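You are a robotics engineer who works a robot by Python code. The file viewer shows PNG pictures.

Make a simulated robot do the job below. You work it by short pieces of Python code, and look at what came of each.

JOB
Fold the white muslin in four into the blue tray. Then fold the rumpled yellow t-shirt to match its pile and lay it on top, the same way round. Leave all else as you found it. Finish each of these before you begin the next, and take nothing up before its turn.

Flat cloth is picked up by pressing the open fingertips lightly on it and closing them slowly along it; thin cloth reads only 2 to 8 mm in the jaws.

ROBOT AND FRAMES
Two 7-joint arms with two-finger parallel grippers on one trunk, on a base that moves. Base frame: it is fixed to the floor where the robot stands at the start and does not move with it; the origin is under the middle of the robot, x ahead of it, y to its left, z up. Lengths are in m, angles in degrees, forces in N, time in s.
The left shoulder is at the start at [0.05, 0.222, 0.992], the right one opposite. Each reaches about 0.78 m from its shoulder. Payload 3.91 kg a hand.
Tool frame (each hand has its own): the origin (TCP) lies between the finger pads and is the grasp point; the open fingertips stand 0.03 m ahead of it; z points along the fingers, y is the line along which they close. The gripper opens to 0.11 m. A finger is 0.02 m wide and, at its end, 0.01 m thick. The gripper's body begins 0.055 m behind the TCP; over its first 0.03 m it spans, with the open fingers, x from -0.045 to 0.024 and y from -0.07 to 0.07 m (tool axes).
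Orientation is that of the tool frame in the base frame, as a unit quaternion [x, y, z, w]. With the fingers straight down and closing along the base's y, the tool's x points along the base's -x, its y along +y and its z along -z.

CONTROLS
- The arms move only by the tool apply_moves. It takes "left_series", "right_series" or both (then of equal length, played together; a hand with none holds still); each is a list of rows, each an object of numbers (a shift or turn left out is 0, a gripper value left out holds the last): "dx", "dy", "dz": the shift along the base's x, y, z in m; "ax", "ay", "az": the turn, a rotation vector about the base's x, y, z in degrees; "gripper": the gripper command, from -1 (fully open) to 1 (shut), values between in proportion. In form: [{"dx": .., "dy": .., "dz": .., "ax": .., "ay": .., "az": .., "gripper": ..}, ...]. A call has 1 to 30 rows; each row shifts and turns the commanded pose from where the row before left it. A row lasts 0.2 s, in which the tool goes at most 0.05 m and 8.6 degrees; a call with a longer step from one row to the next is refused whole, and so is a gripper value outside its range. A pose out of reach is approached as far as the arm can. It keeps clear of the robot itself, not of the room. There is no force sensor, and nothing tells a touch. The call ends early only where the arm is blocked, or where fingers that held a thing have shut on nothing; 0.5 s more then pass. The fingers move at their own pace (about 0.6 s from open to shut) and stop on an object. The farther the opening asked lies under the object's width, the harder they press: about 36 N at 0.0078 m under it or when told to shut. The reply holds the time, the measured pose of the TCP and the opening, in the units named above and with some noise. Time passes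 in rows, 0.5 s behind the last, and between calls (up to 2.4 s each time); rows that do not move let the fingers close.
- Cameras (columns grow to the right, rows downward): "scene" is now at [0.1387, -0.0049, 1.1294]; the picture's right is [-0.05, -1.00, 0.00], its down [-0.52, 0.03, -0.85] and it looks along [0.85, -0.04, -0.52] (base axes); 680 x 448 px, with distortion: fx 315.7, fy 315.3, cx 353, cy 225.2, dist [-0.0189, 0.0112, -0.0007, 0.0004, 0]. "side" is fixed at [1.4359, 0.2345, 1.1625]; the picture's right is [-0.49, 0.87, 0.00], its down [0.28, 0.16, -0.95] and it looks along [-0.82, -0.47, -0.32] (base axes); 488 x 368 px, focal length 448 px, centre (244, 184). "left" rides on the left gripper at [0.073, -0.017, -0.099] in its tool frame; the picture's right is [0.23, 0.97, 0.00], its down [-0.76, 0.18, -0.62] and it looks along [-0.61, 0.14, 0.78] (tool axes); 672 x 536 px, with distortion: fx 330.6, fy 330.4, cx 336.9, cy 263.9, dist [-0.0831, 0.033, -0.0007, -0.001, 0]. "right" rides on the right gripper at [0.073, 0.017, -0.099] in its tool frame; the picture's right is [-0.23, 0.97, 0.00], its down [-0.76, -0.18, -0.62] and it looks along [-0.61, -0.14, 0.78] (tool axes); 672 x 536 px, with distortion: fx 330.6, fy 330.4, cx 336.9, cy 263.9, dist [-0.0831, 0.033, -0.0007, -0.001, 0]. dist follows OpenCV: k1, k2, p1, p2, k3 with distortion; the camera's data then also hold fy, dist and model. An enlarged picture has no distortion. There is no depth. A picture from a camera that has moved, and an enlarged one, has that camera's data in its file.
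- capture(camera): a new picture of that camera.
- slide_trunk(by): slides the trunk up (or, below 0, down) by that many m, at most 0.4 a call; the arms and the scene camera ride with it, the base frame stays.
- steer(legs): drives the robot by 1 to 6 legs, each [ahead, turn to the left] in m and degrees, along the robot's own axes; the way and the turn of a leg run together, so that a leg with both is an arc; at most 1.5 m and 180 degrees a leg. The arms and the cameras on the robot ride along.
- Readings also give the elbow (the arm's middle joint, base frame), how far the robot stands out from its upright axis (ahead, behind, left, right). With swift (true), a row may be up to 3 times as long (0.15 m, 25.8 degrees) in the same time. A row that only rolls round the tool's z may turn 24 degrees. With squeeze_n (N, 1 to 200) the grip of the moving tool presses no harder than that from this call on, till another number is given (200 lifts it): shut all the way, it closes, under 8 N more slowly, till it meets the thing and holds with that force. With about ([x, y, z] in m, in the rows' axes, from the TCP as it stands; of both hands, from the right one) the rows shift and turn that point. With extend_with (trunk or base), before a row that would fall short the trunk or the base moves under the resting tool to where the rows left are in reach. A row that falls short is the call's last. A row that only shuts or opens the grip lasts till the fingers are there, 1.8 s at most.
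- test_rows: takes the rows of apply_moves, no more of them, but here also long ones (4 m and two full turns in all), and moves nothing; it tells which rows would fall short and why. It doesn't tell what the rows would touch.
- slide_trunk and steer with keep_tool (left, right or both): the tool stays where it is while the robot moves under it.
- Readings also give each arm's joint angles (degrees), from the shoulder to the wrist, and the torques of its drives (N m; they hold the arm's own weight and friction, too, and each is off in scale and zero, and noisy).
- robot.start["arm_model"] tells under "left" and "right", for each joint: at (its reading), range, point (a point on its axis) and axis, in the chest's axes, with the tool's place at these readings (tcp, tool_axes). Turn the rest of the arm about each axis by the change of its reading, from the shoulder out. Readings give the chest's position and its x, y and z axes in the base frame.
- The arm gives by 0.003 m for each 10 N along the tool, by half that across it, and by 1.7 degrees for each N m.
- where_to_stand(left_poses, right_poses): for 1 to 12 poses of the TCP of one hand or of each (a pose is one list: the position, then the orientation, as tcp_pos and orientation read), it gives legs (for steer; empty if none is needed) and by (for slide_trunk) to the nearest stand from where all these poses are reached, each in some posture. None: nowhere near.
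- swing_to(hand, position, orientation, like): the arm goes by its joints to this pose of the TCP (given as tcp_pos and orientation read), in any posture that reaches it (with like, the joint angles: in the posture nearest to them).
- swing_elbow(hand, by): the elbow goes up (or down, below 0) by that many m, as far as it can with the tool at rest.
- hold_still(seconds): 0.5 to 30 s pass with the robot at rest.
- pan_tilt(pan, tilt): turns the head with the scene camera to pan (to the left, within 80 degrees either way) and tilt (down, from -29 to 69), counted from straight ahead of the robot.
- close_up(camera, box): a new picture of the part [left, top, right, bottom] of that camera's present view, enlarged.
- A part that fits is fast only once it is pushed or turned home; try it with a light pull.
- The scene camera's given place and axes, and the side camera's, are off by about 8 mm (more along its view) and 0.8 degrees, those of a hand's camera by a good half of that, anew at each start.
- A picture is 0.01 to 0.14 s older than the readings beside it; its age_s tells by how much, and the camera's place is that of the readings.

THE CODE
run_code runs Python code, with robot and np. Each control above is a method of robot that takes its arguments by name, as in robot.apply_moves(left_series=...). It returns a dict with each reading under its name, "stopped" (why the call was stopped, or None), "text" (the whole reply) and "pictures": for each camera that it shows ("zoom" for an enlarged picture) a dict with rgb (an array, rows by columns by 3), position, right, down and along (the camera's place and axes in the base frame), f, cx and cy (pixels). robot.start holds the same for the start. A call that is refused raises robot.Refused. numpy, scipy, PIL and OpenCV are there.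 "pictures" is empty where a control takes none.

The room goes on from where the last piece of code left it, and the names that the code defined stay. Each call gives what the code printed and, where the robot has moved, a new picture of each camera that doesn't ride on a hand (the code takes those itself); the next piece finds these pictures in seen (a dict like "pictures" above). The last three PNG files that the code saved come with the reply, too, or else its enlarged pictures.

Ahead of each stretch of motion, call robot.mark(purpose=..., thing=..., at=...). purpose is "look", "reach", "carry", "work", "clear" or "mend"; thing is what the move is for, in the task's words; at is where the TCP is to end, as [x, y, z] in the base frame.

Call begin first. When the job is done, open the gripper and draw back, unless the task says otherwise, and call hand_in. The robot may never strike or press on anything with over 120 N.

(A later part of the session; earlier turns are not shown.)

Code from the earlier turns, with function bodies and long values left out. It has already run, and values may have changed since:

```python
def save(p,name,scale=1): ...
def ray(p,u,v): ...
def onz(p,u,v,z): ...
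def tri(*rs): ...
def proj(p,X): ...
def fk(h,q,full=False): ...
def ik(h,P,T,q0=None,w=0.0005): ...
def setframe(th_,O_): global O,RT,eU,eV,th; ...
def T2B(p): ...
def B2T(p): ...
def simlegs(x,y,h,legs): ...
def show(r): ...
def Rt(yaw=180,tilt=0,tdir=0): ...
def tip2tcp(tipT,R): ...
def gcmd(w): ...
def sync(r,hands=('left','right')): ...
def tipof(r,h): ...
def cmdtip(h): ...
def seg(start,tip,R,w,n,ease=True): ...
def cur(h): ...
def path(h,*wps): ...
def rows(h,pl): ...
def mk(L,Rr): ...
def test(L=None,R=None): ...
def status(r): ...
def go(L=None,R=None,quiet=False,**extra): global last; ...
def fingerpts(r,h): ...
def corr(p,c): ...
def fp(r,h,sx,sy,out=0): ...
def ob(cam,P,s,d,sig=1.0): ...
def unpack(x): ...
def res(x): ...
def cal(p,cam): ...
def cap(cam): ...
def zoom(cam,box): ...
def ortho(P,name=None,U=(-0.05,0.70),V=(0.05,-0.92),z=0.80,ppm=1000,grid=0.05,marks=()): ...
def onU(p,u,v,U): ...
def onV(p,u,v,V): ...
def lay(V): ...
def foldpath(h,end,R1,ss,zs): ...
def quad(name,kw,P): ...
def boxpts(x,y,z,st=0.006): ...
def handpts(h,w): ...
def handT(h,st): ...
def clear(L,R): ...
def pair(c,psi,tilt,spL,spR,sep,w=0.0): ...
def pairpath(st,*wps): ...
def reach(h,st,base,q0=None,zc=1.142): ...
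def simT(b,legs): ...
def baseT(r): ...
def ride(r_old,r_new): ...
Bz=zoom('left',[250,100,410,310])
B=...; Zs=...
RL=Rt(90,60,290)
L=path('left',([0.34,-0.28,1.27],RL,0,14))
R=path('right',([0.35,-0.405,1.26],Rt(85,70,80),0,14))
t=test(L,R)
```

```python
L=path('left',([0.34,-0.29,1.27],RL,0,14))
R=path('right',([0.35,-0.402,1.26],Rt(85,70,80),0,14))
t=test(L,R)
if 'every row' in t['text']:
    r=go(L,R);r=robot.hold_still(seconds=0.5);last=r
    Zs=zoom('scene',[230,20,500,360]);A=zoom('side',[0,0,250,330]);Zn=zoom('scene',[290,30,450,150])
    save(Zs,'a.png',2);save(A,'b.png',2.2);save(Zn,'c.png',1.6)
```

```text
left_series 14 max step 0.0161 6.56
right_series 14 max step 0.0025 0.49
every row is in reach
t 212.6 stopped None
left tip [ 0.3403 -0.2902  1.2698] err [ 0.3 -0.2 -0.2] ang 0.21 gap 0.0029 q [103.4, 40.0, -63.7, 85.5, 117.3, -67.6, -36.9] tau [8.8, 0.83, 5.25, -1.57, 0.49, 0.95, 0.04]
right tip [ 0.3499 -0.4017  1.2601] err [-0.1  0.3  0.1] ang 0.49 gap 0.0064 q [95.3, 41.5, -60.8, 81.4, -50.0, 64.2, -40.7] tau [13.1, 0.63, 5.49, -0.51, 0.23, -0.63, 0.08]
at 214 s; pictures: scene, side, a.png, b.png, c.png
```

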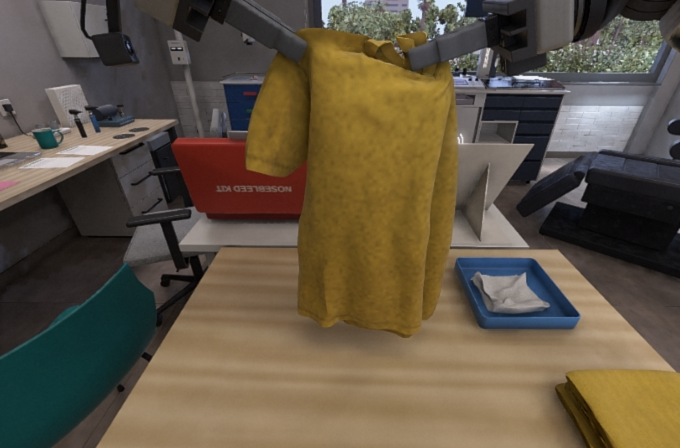

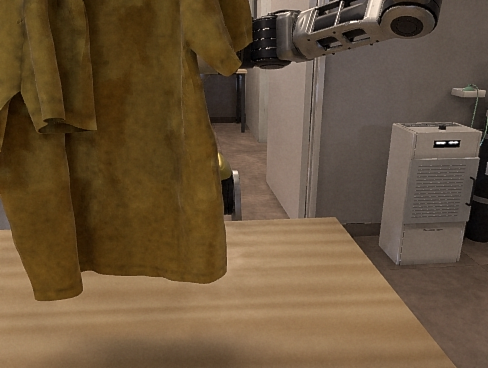

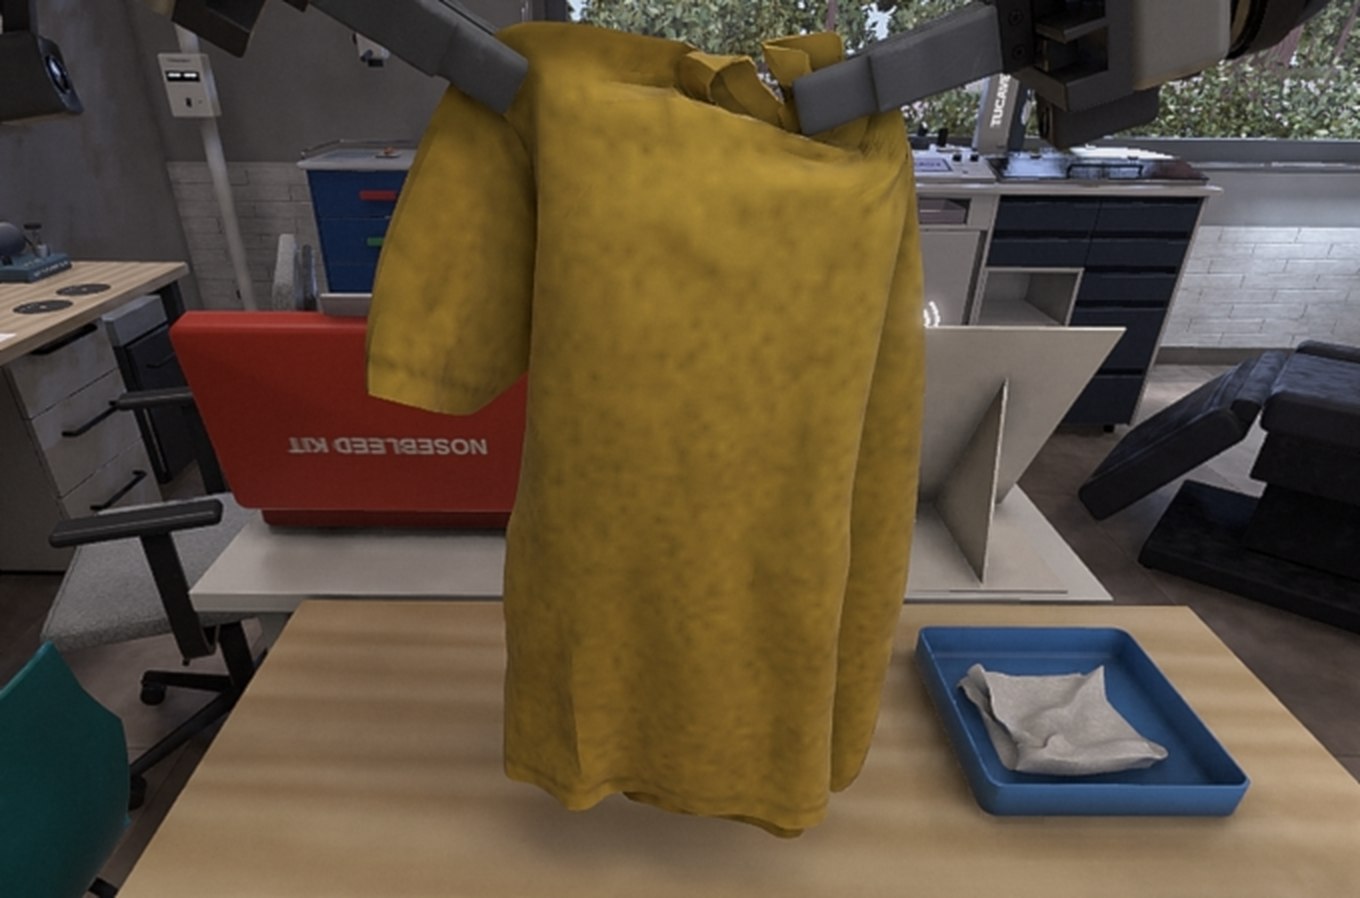

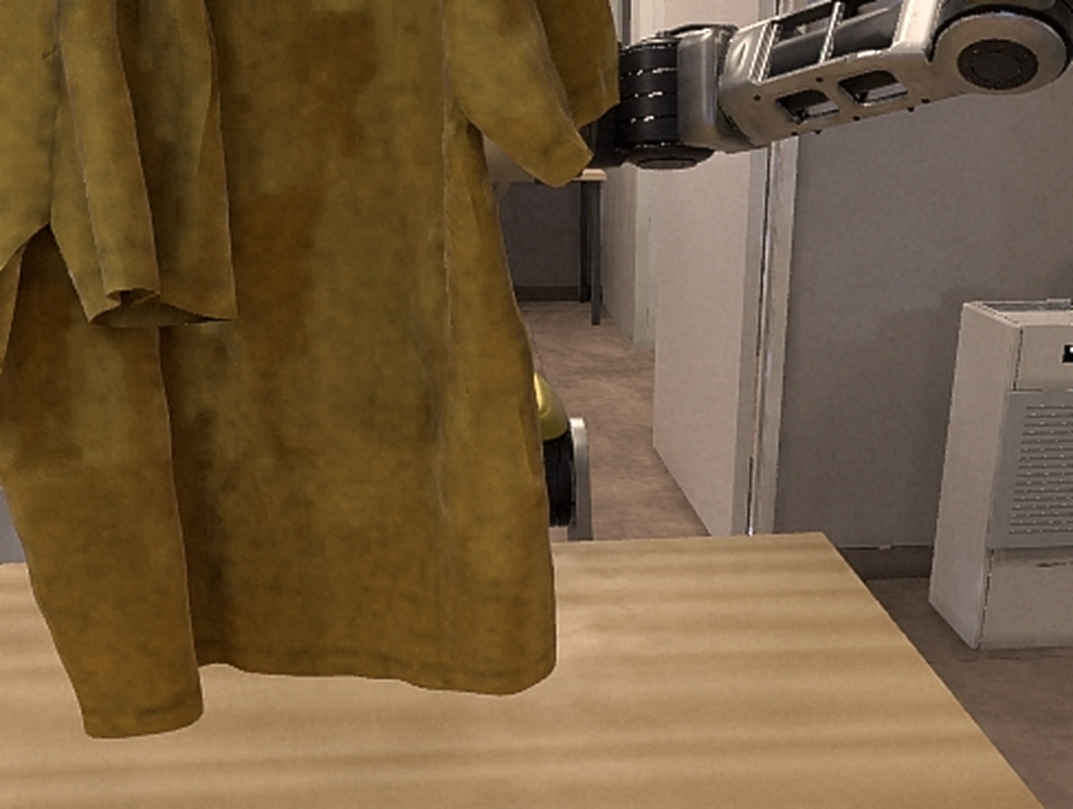

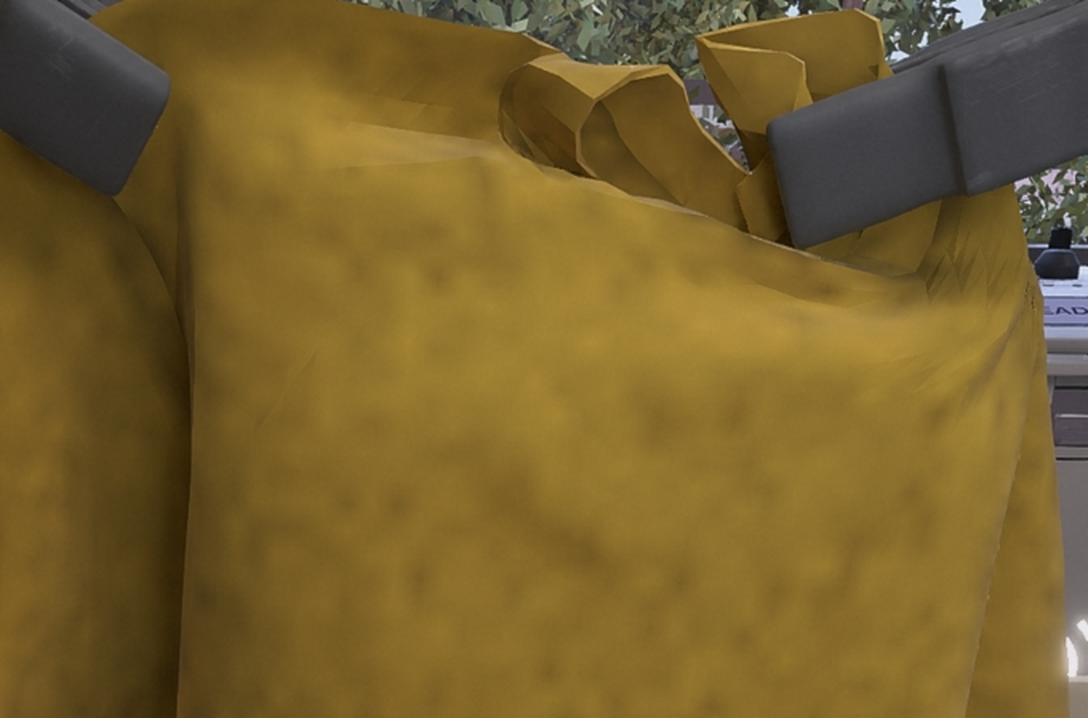

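```python
robot.mark(purpose='reach',thing='yellow t-shirt',at=list(map(float,T2B([0.33,-0.39,1.06]))))
R=path('right',(None,None,0.05,2,False),([0.33,-0.47,1.25],None,0.05,4),([0.29,-0.46,1.08],Rt(70,80,65),0.04,7))
L=path('left',(None,None,None,3),([0.35,-0.30,1.295],None,0,10))
print(clear(L,R));t=test(L,R)
if 'every row' in t['text']:
    r=go(L,R);r=robot.hold_still(seconds=1.5);last=r
    Zs=zoom('scene',[230,0,500,360]);A=zoom('side',[0,0,250,330]);C=cap('right')
    save(Zs,'a.png',2);save(A,'b.png',2.2);save(C,'c.png',1.5)
```

```text
[ 98  97 111 132 153 167 169 176 190 208 227 245 258]
left_series 13 max step 0.0037 0.0
right_series 13 max step 0.0332 3.29
every row is in reach
t 217.2 stopped None
left tip [ 0.3507 -0.2999  1.2947] err [ 0.7  0.1 -0.3] ang 0.06 gap 0.0029 q [107.4, 35.6, -65.0, 78.3, 118.5, -69.6, -38.1] tau [9.09, 0.01, 4.7, -0.6, 0.58, 1.27, 0.12]
right tip [ 0.2898 -0.4609  1.0803] err [-0.2 -0.9  0.3] ang 0.19 gap 0.0394 q [55.2, 72.2, -56.2, 119.8, -45.1, 25.5, -59.5] tau [8.78, 3.13, 5.61, 0.68, 0.21, -0.49, 0.15]
at 220 s; pictures: scene, side, a.png, b.png, c.png
```

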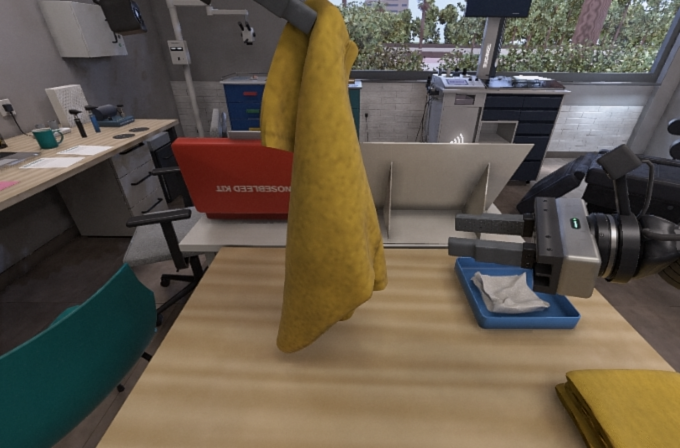

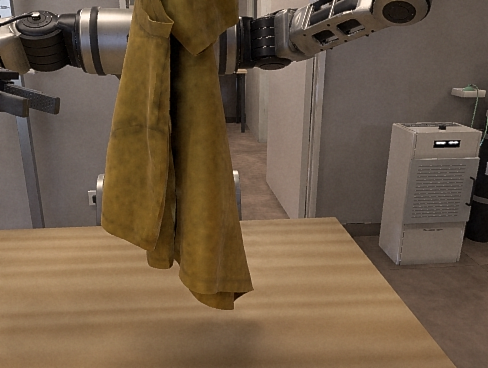

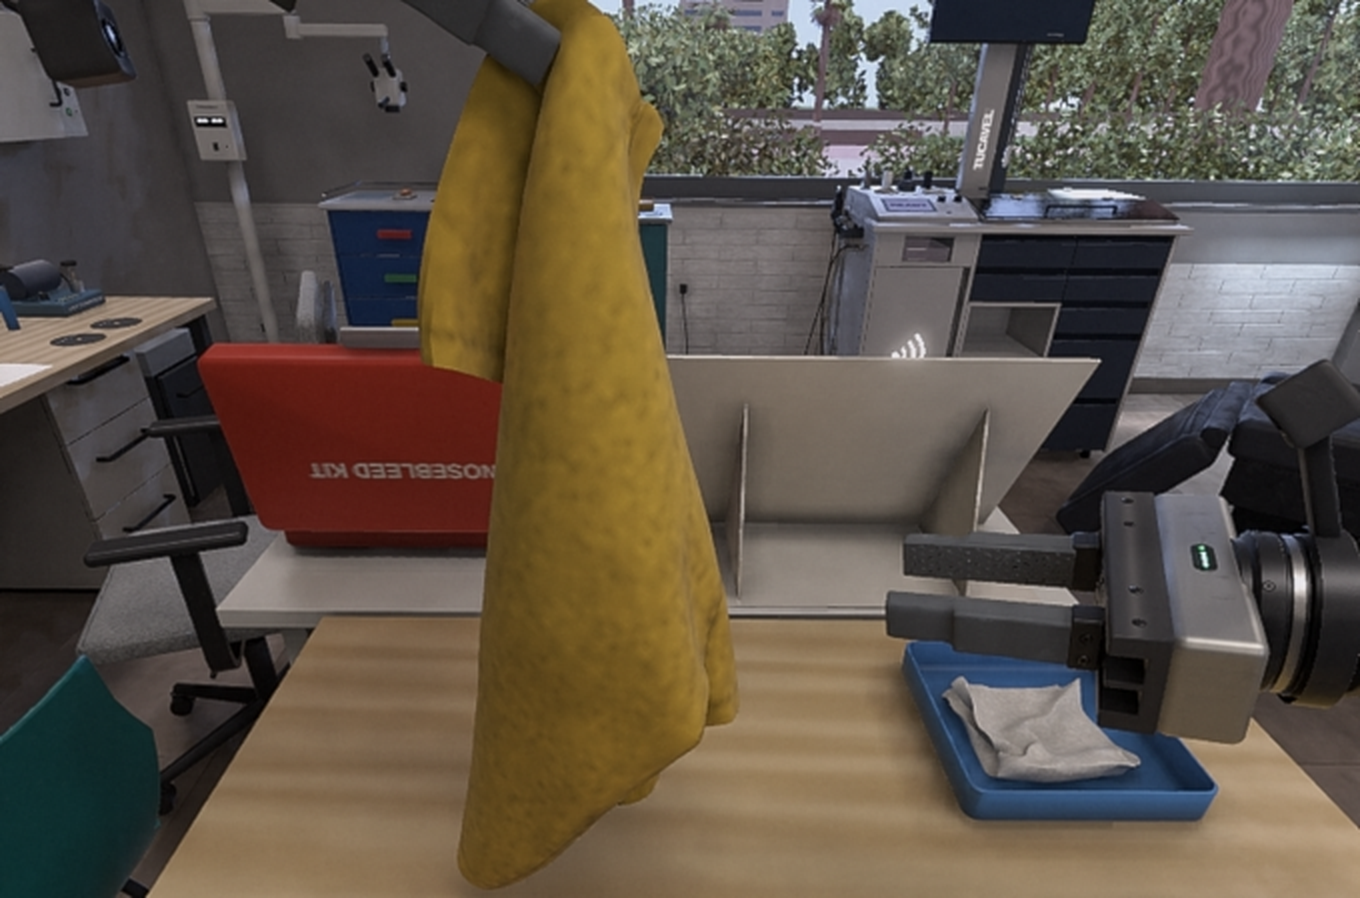

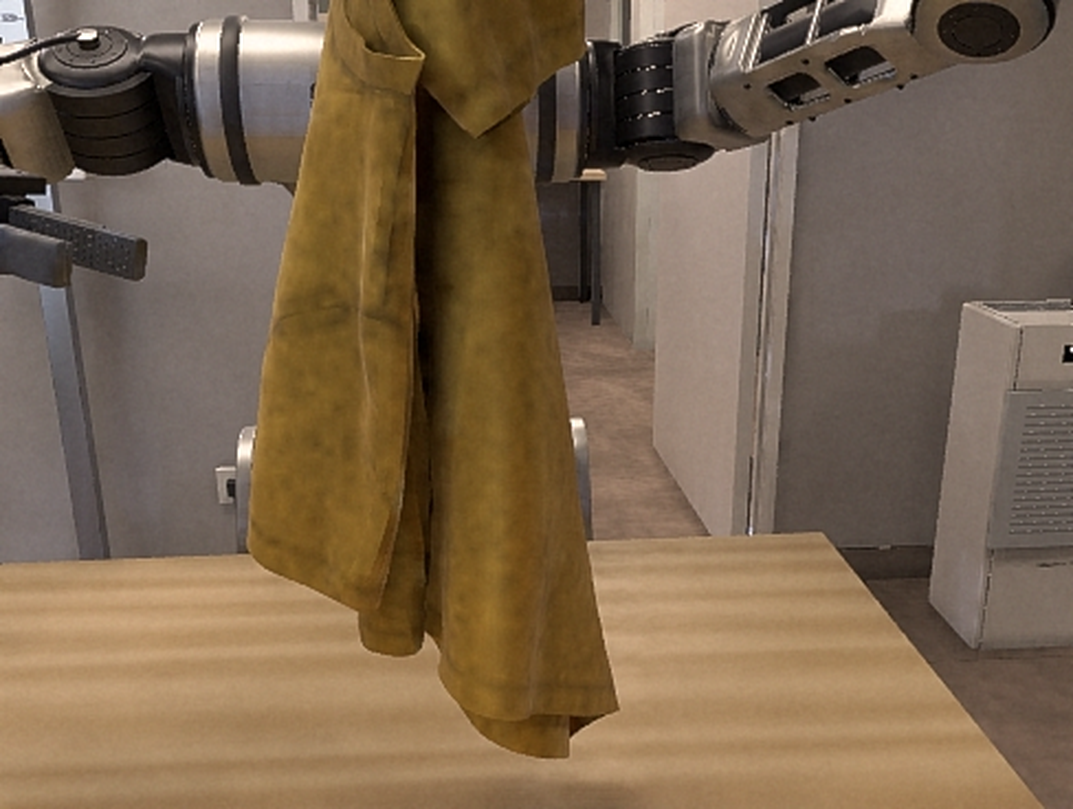

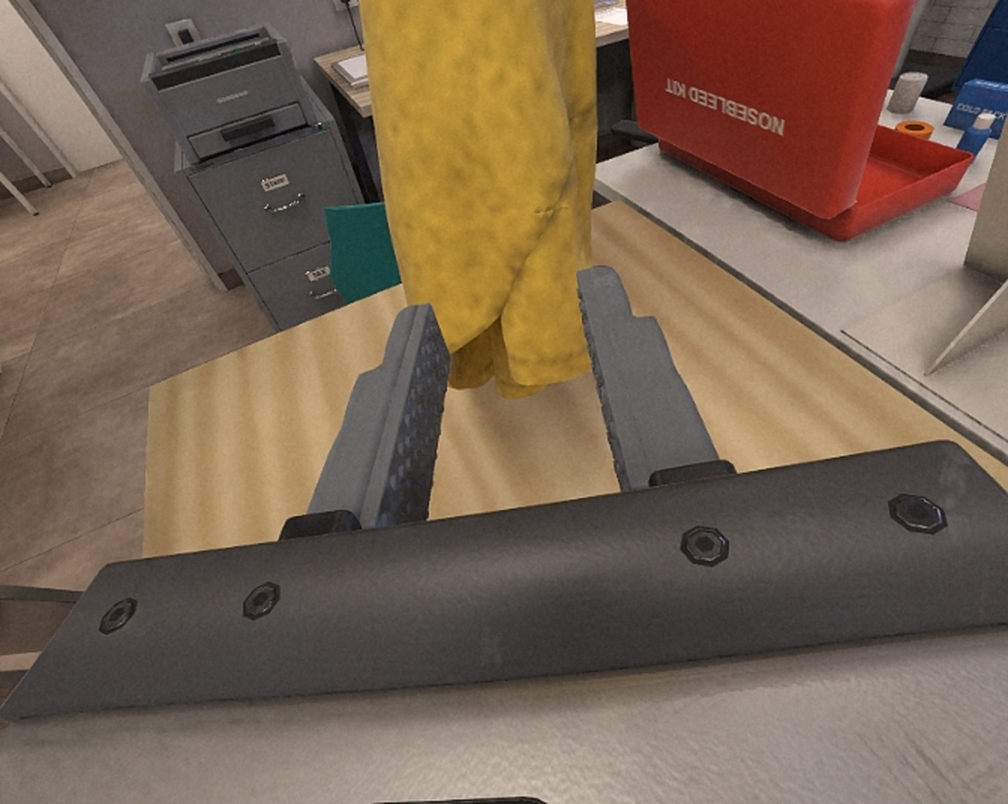

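```python
for yaw,tl in ((-25,40),(-25,50),(-15,45)):
    L=path('left',([0.30,-0.31,1.265],Rt(yaw,tl,290),0,18))
    print(yaw,tl,reach('left',L[-1],baseT(last),zc=last['chest position'][2])[0].round());t=test(L,None)
print(tri(ray(A,385/2.2,320/2.2),ray(C,585/1.5,60/1.5)))
```

```text
-25 40 [ 109.   28.  -59.   81.  109.  -91. -141.]
left_series 18 max step 0.004 8.27
every row is in reach
-25 50 [  99.   32.  -50.   89.  105.  -85. -139.]
left_series 18 max step 0.004 8.21
every row is in reach
-15 45 [ 106.   31.  -57.   85.  109.  -86. -131.]
left_series 18 max step 0.004 7.53
every row is in reach
(array([ 1.1163, -0.0332,  1.0855]), [0.010129848951414288, 0.01012984895141417])
at 220 s; pictures: scene, side
```

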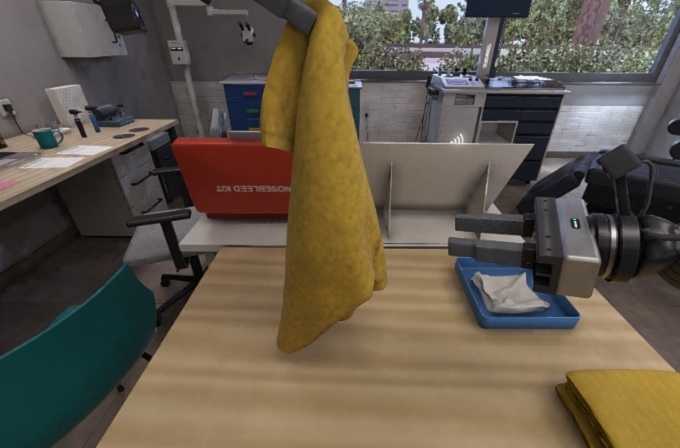

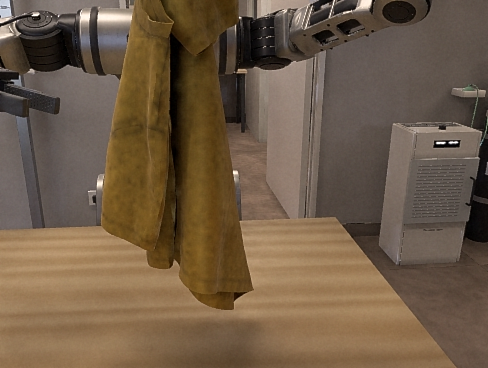

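```python
robot.mark(purpose='work',thing='yellow t-shirt',at=list(map(float,T2B([0.30,-0.31,1.29]))))
L=path('left',([0.30,-0.31,1.27],Rt(-42,35,290),0,17,False))
R=path('right',([0.30,-0.47,1.07],Rt(85,80,85),0.04,17))
t=test(L,R)
if 'every row' in t['text']:
    r=go(L,R);r=robot.hold_still(seconds=1.5);last=r
    Zs=zoom('scene',[230,20,500,380]);A=zoom('side',[0,0,250,330]);C=cap('right')
    save(Zs,'a.png',2);save(A,'b.png',2.2);save(C,'c.png',1.5)
```

```text
left_series 17 max step 0.004 7.84
right_series 17 max step 0.0019 1.49
every row is in reach
t 224.2 stopped None
left tip [ 0.3    -0.3098  1.27  ] err [ 0.   0.2 -0. ] ang 0.19 gap 0.0029 q [110.5, 23.8, -58.4, 75.2, 107.2, -97.5, -158.6] tau [9.15, -0.08, 4.17, -1.25, 0.42, 0.75, 0.2]
right tip [ 0.3001 -0.4701  1.0699] err [ 0.1 -0.1 -0.1] ang 0.16 gap 0.0394 q [57.4, 60.4, -53.7, 97.3, -32.5, 57.0, -72.7] tau [11.03, 3.07, 5.75, 1.47, 0.66, -0.39, 0.15]
at 227 s; pictures: scene, side, a.png, b.png, c.png
```

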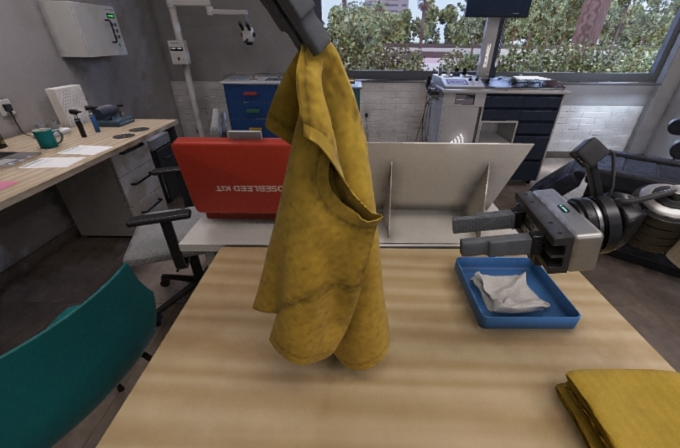

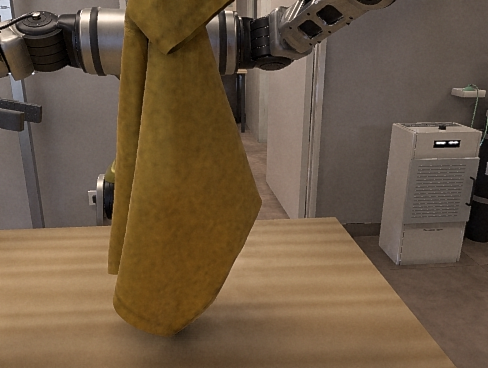

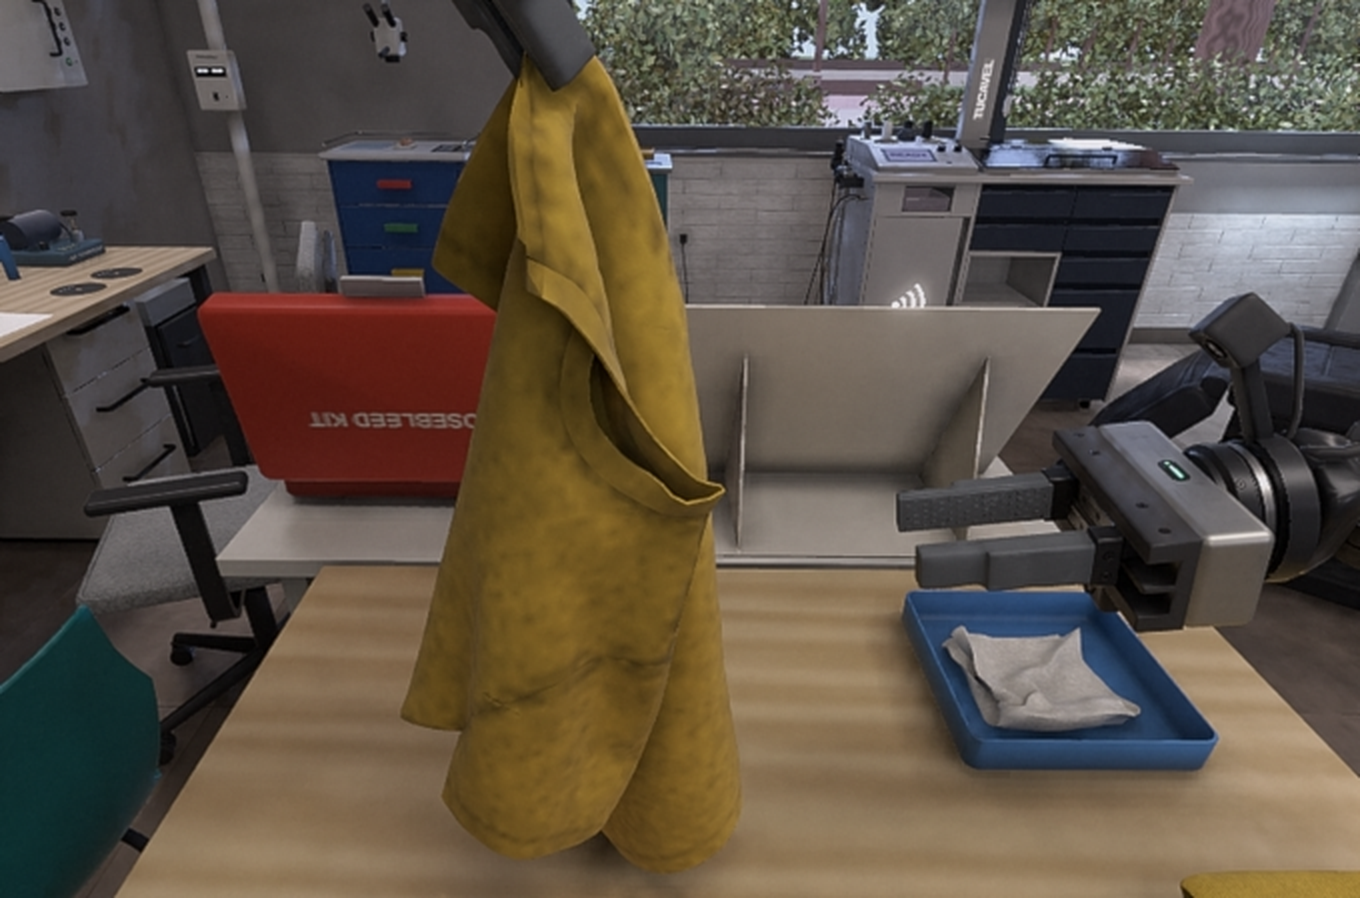

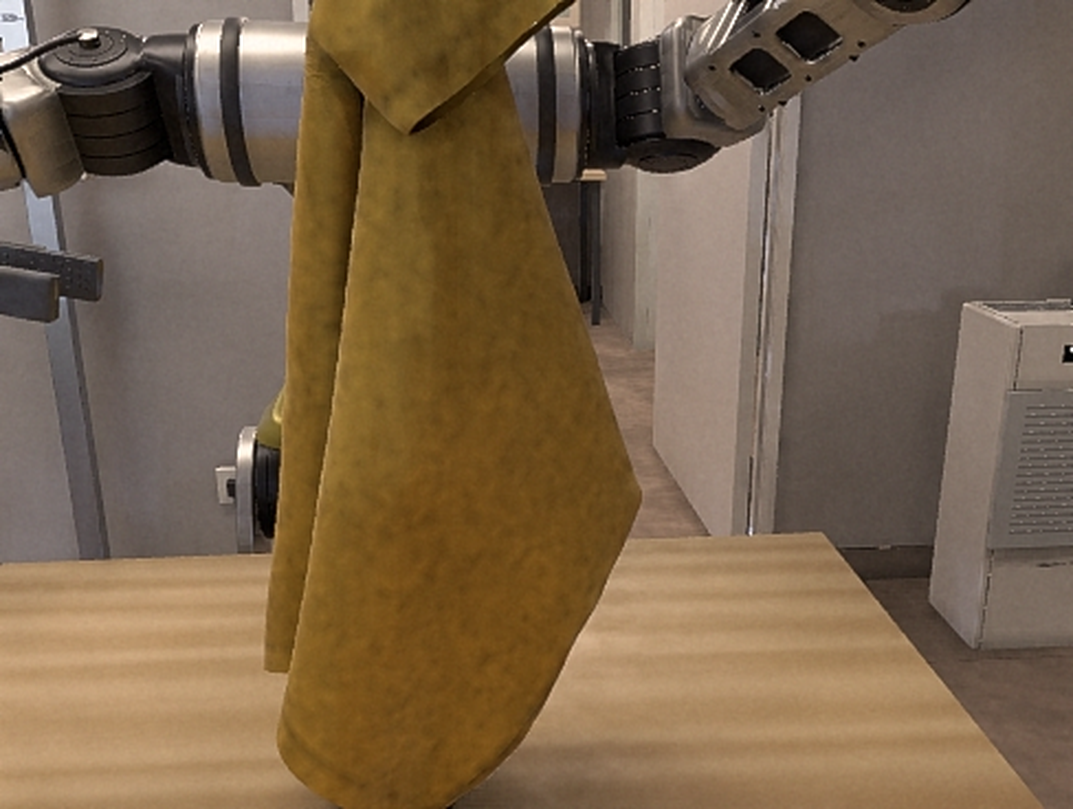

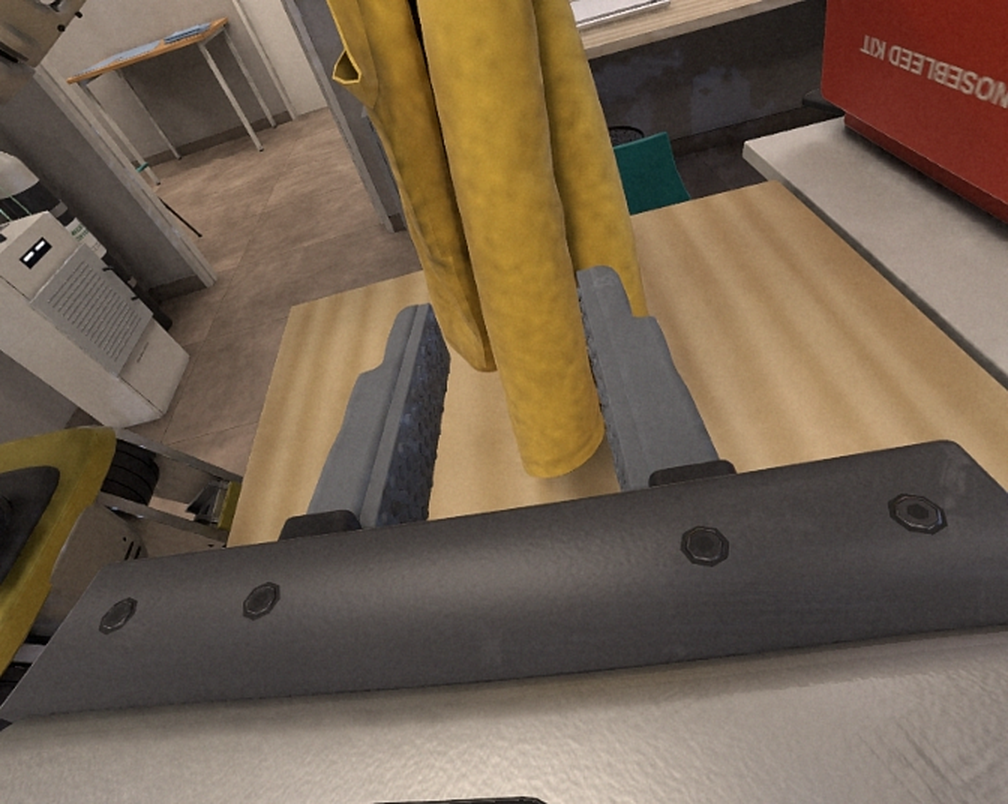

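```python
for n,(p,q) in dict(collar=((722,492),(335,72)),neck=((710,515),(372,110))).items():
    x,e=tri(ray(Zs,p[0]/2,p[1]/2),ray(C,q[0]/1.5,q[1]/1.5));print(n,B2T(x),np.round(e,4))
o,d=ray(Zs,672/2,655/2)
for s in np.arange(0.33,0.42,0.01): print(B2T(o+d*s),proj(C,o+d*s)[0]*1.5)
Cz=zoom('right',[200,30,420,270]);save(Cz,'a.png',1.6)
Zn=zoom('scene',[290,120,410,320]);save(Zn,'b.png',2)
```

```text
collar [ 0.259  -0.3726  1.1198] [0.0011 0.0011]
neck [ 0.266  -0.3688  1.1038] [0.0007 0.0007]
[ 0.2216 -0.3523  1.0618] [322.4179 219.2161]
[ 0.2291 -0.3526  1.0552] [343.2183 227.1671]
[ 0.2366 -0.3529  1.0487] [363.4678 234.9277]
[ 0.2442 -0.3532  1.0421] [383.18   242.5043]
[ 0.2517 -0.3536  1.0355] [402.3662 249.9013]
[ 0.2593 -0.3539  1.029 ] [421.0365 257.1226]
[ 0.2668 -0.3542  1.0224] [439.2003 264.1711]
[ 0.2743 -0.3546  1.0159] [456.8671 271.0495]
[ 0.2819 -0.3549  1.0093] [474.0461 277.7601]
at 227 s; pictures: a.png, b.png
```

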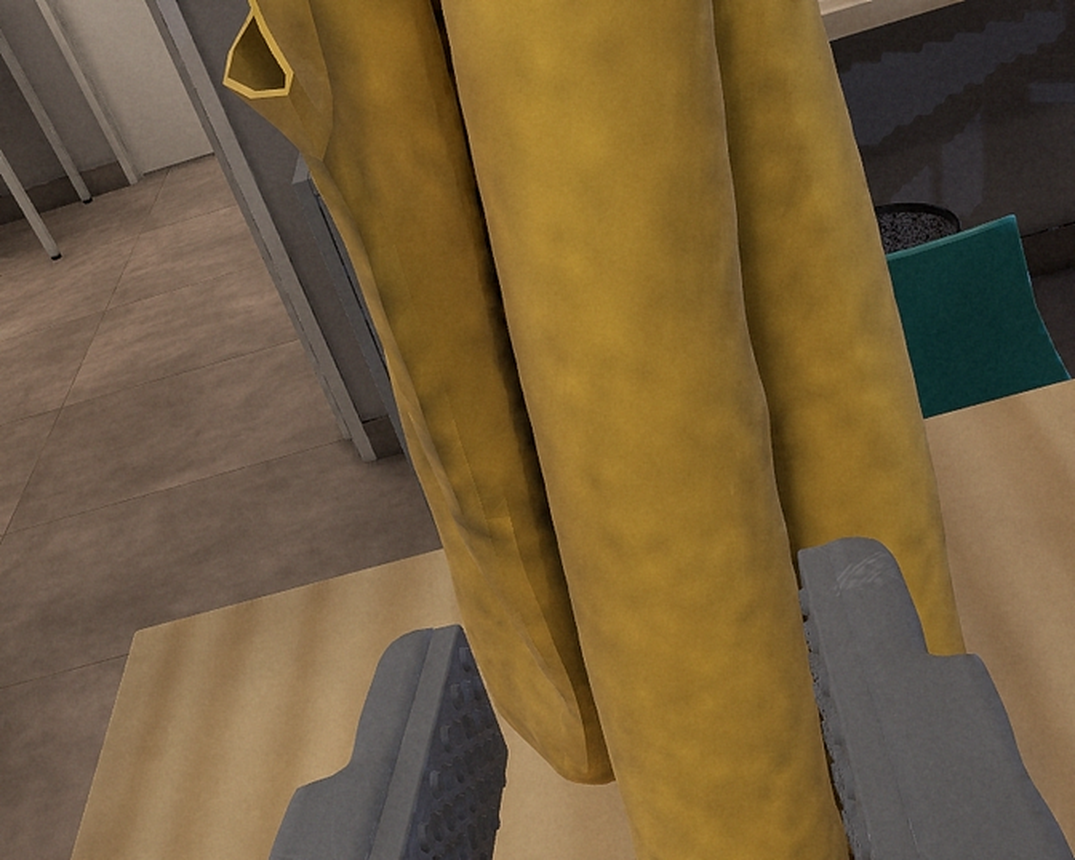

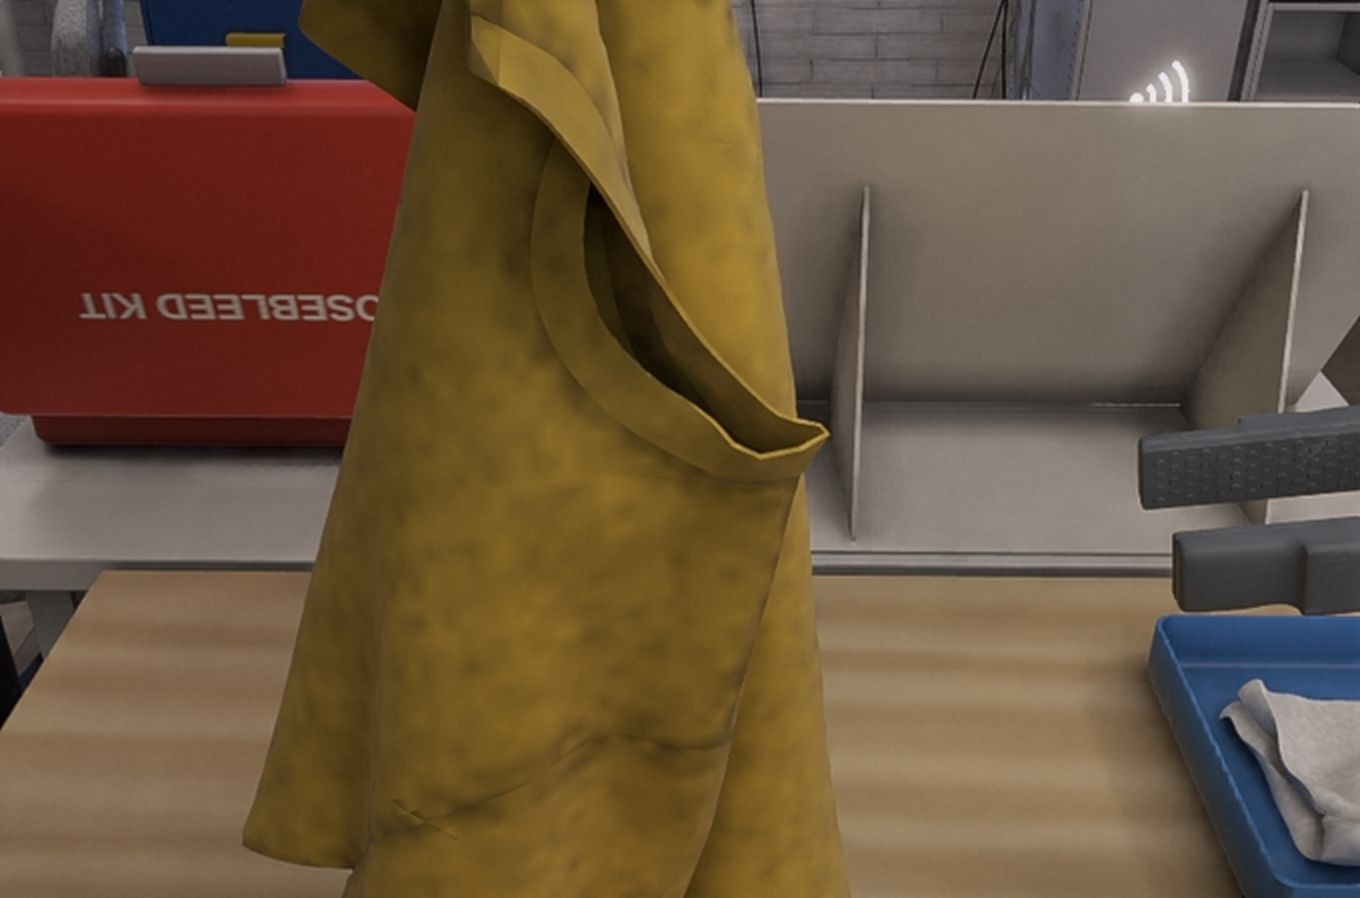

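```python
x,e=tri(ray(Zn,730/2,740/2),ray(Cz,468/1.6,522/1.6));sp=B2T(x);print(sp,e)
for uv in [(548,500),(515,520),(445,545),(775,480)]: print(onV(Cz,uv[0]/1.6,uv[1]/1.6,sp[1]+0.01),onV(Cz,uv[0]/1.6,uv[1]/1.6,sp[1]-0.015))
RR=Rt(85,78,85)
g=np.array([sp[0]-0.003,sp[1]+0.021,sp[2]+0.002])
robot.mark(purpose='reach',thing='yellow t-shirt',at=list(map(float,tip2tcp(g,RR))))
R=path('right',([g[0]-0.006,-0.40,g[2]+0.012],RR,0.03,5),(g,RR,0.03,5))
print(clear(None,R));t=test(None,R)
if 'every row' in t['text']:
    r=go(None,R)
    Zs=zoom('scene',[280,180,480,340]);C=cap('right');save(Zs,'a.png',1.5);save(C,'b.png',1.5)
```

```text
[ 0.2637 -0.3526  1.0239] [0.0015378755049153929, 0.0015378755049155594]
[ 0.2824 -0.3426  1.0195] [ 0.2848 -0.3676  1.0342]
[ 0.2736 -0.3426  1.0168] [ 0.2769 -0.3676  1.0317]
[ 0.2558 -0.3426  1.0153] [ 0.261  -0.3676  1.0304]
[ 0.3349 -0.3426  1.0088] [ 0.3318 -0.3676  1.0246]
[241 238 225 215 208 201 190 178 169 163]
right_series 10 max step 0.0227 0.51
every row is in reach
t 229.0 stopped None
left tip [ 0.3    -0.3099  1.2698] err [ 0.   0.1 -0.2] ang 0.09 gap 0.0029 q [110.4, 23.9, -58.4, 75.4, 107.1, -97.4, -158.5] tau [9.04, 0.2, 4.12, -1.05, 0.34, 0.87, 0.03]
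right tip [ 0.2605 -0.3319  1.0261] err [-0.2 -0.3  0.1] ang 0.34 gap 0.0314 q [60.4, 49.0, -68.1, 110.6, -50.2, 32.4, -59.7] tau [10.58, 1.51, 5.97, 1.91, 0.42, -0.52, 0.06]
at 231 s; pictures: scene, side, a.png, b.png
```

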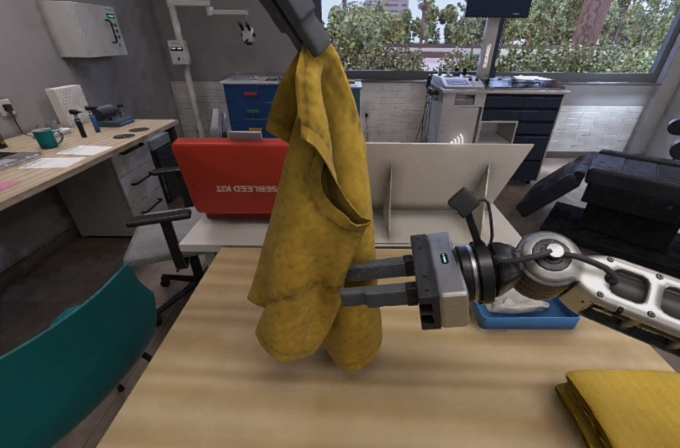

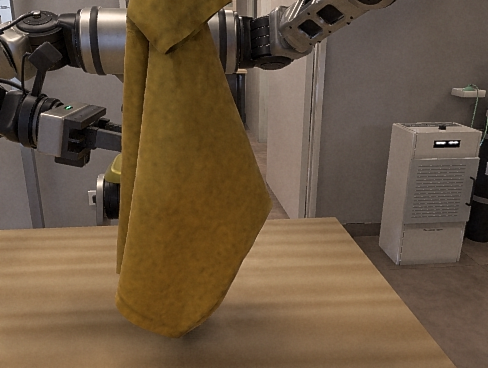

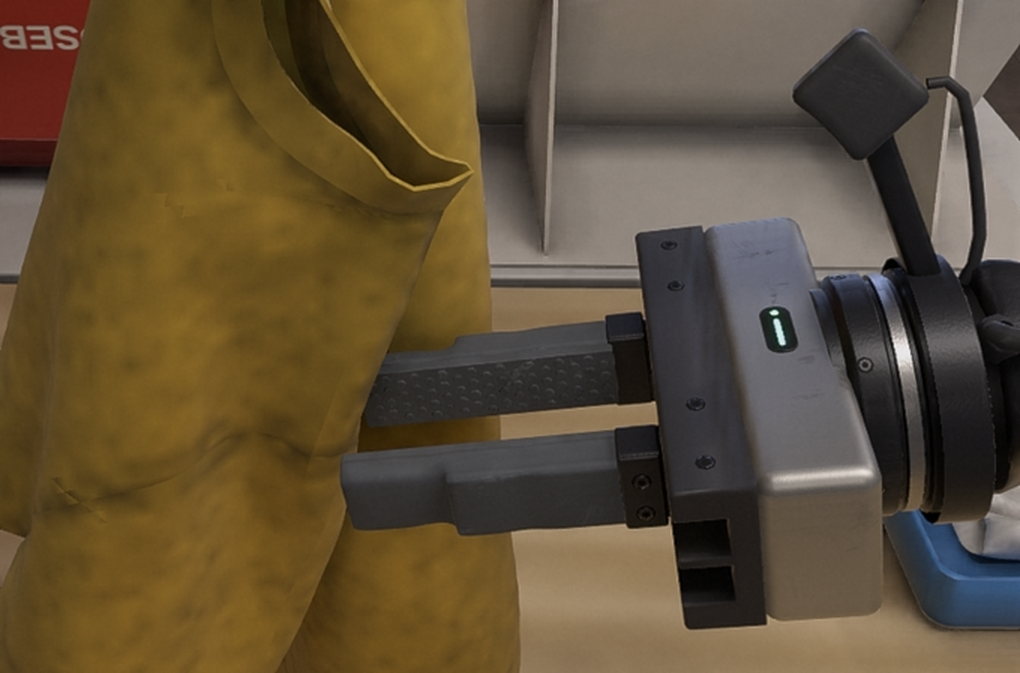

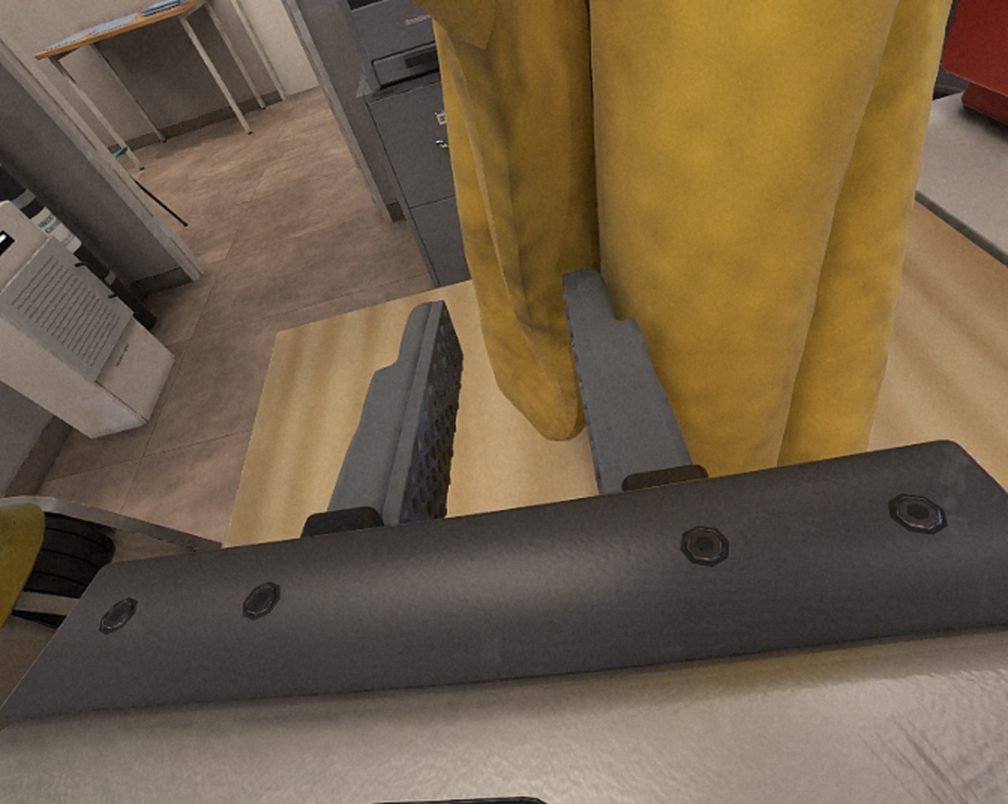

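```python
R=path('right',([0.2555,-0.328,1.029],RR,0.03,2),([0.2555,-0.318,1.028],RR,0.03,3))
r=go(None,R)
Zs=zoom('scene',[280,180,480,340]);C=cap('right');save(Zs,'a.png',1.5);save(C,'b.png',1.5)
```

```text
t 231.8 stopped None
left tip [ 0.3    -0.3099  1.2697] err [ 0.   0.1 -0.3] ang 0.09 gap 0.0029 q [110.3, 23.9, -58.4, 75.4, 107.2, -97.4, -158.5] tau [8.9, 0.09, 4.27, -1.07, 0.25, 0.82, 0.13]
right tip [ 0.2554 -0.3184  1.0276] err [-0.1 -0.4 -0.4] ang 0.38 gap 0.0314 q [61.9, 47.6, -70.0, 111.7, -52.6, 30.0, -56.9] tau [11.34, 1.06, 5.81, 1.62, 0.32, -0.62, 0.13]
at 233 s; pictures: scene, side, a.png, b.png
```

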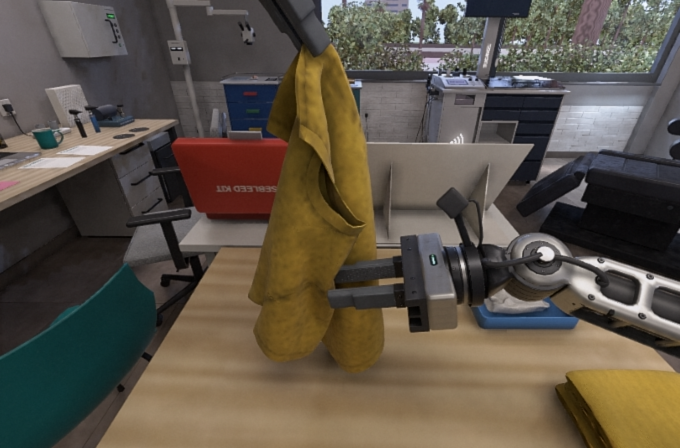

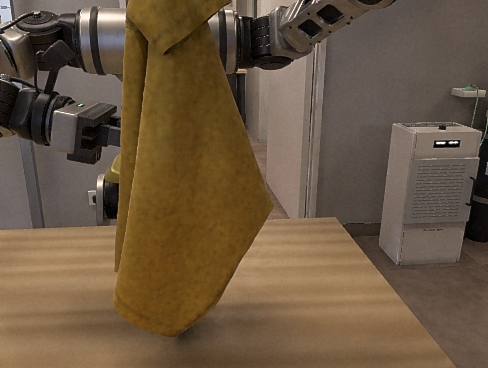

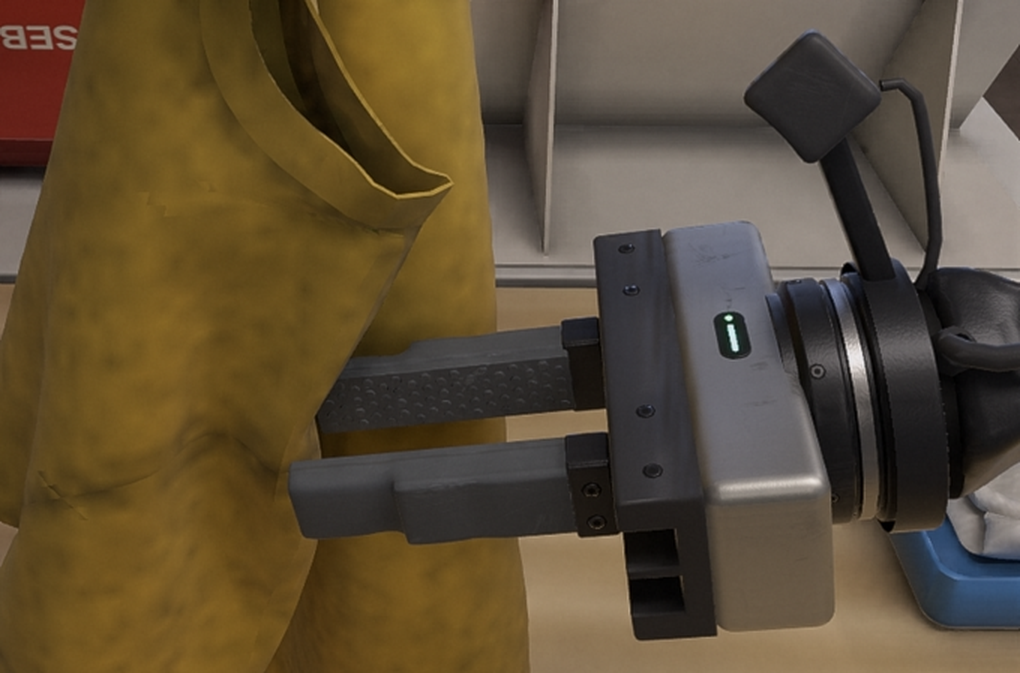

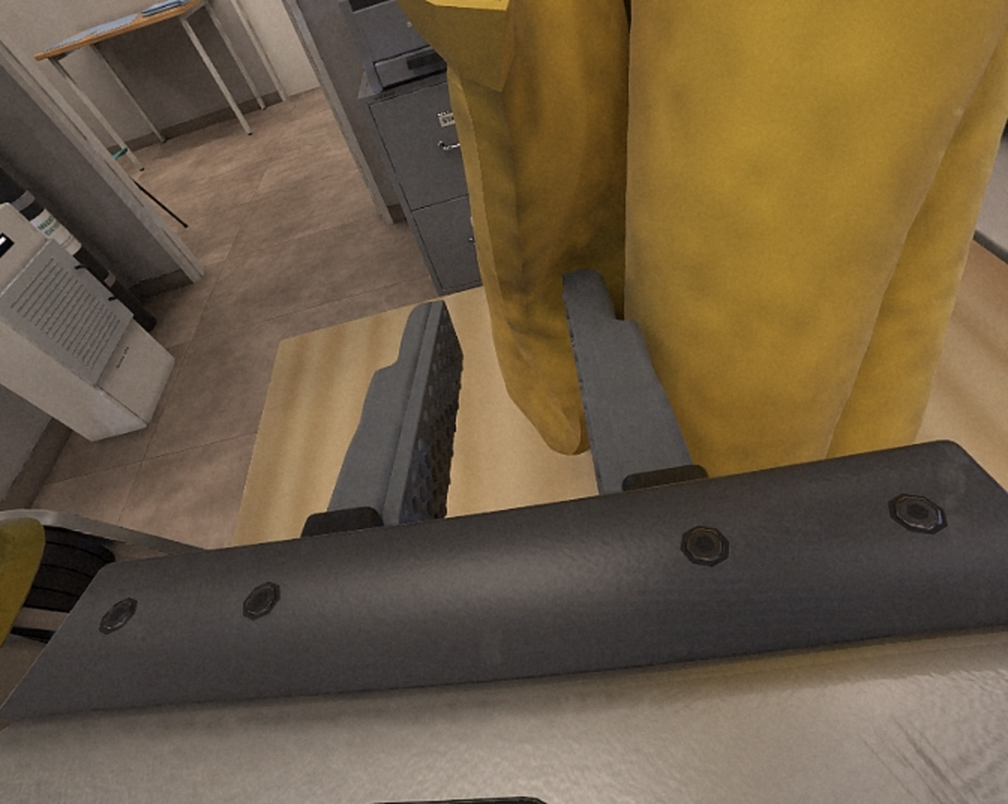

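```python
R=path('right',([0.2555,-0.315,1.028],None,0.0,4,False),(None,None,0.0,1))
r=go(None,R)
Zs=zoom('scene',[290,230,410,330]);C=cap('right');save(Zs,'a.png',1.5);save(C,'b.png',1.5)
```

```text
t 234.2 stopped None
left tip [ 0.3001 -0.3099  1.2697] err [ 0.1  0.1 -0.3] ang 0.19 gap 0.0029 q [110.3, 23.9, -58.4, 75.4, 107.2, -97.4, -158.5] tau [9.17, 0.04, 4.25, -0.8, 0.34, 0.81, 0.08]
right tip [ 0.2556 -0.3158  1.0274] err [ 0.1 -0.8 -0.6] ang 0.38 gap 0.0019 q [62.2, 47.2, -70.3, 111.5, -53.0, 29.7, -56.4] tau [11.27, 0.83, 5.95, 1.74, 0.36, -0.56, 0.11]
at 235 s; pictures: scene, side, a.png, b.png
```

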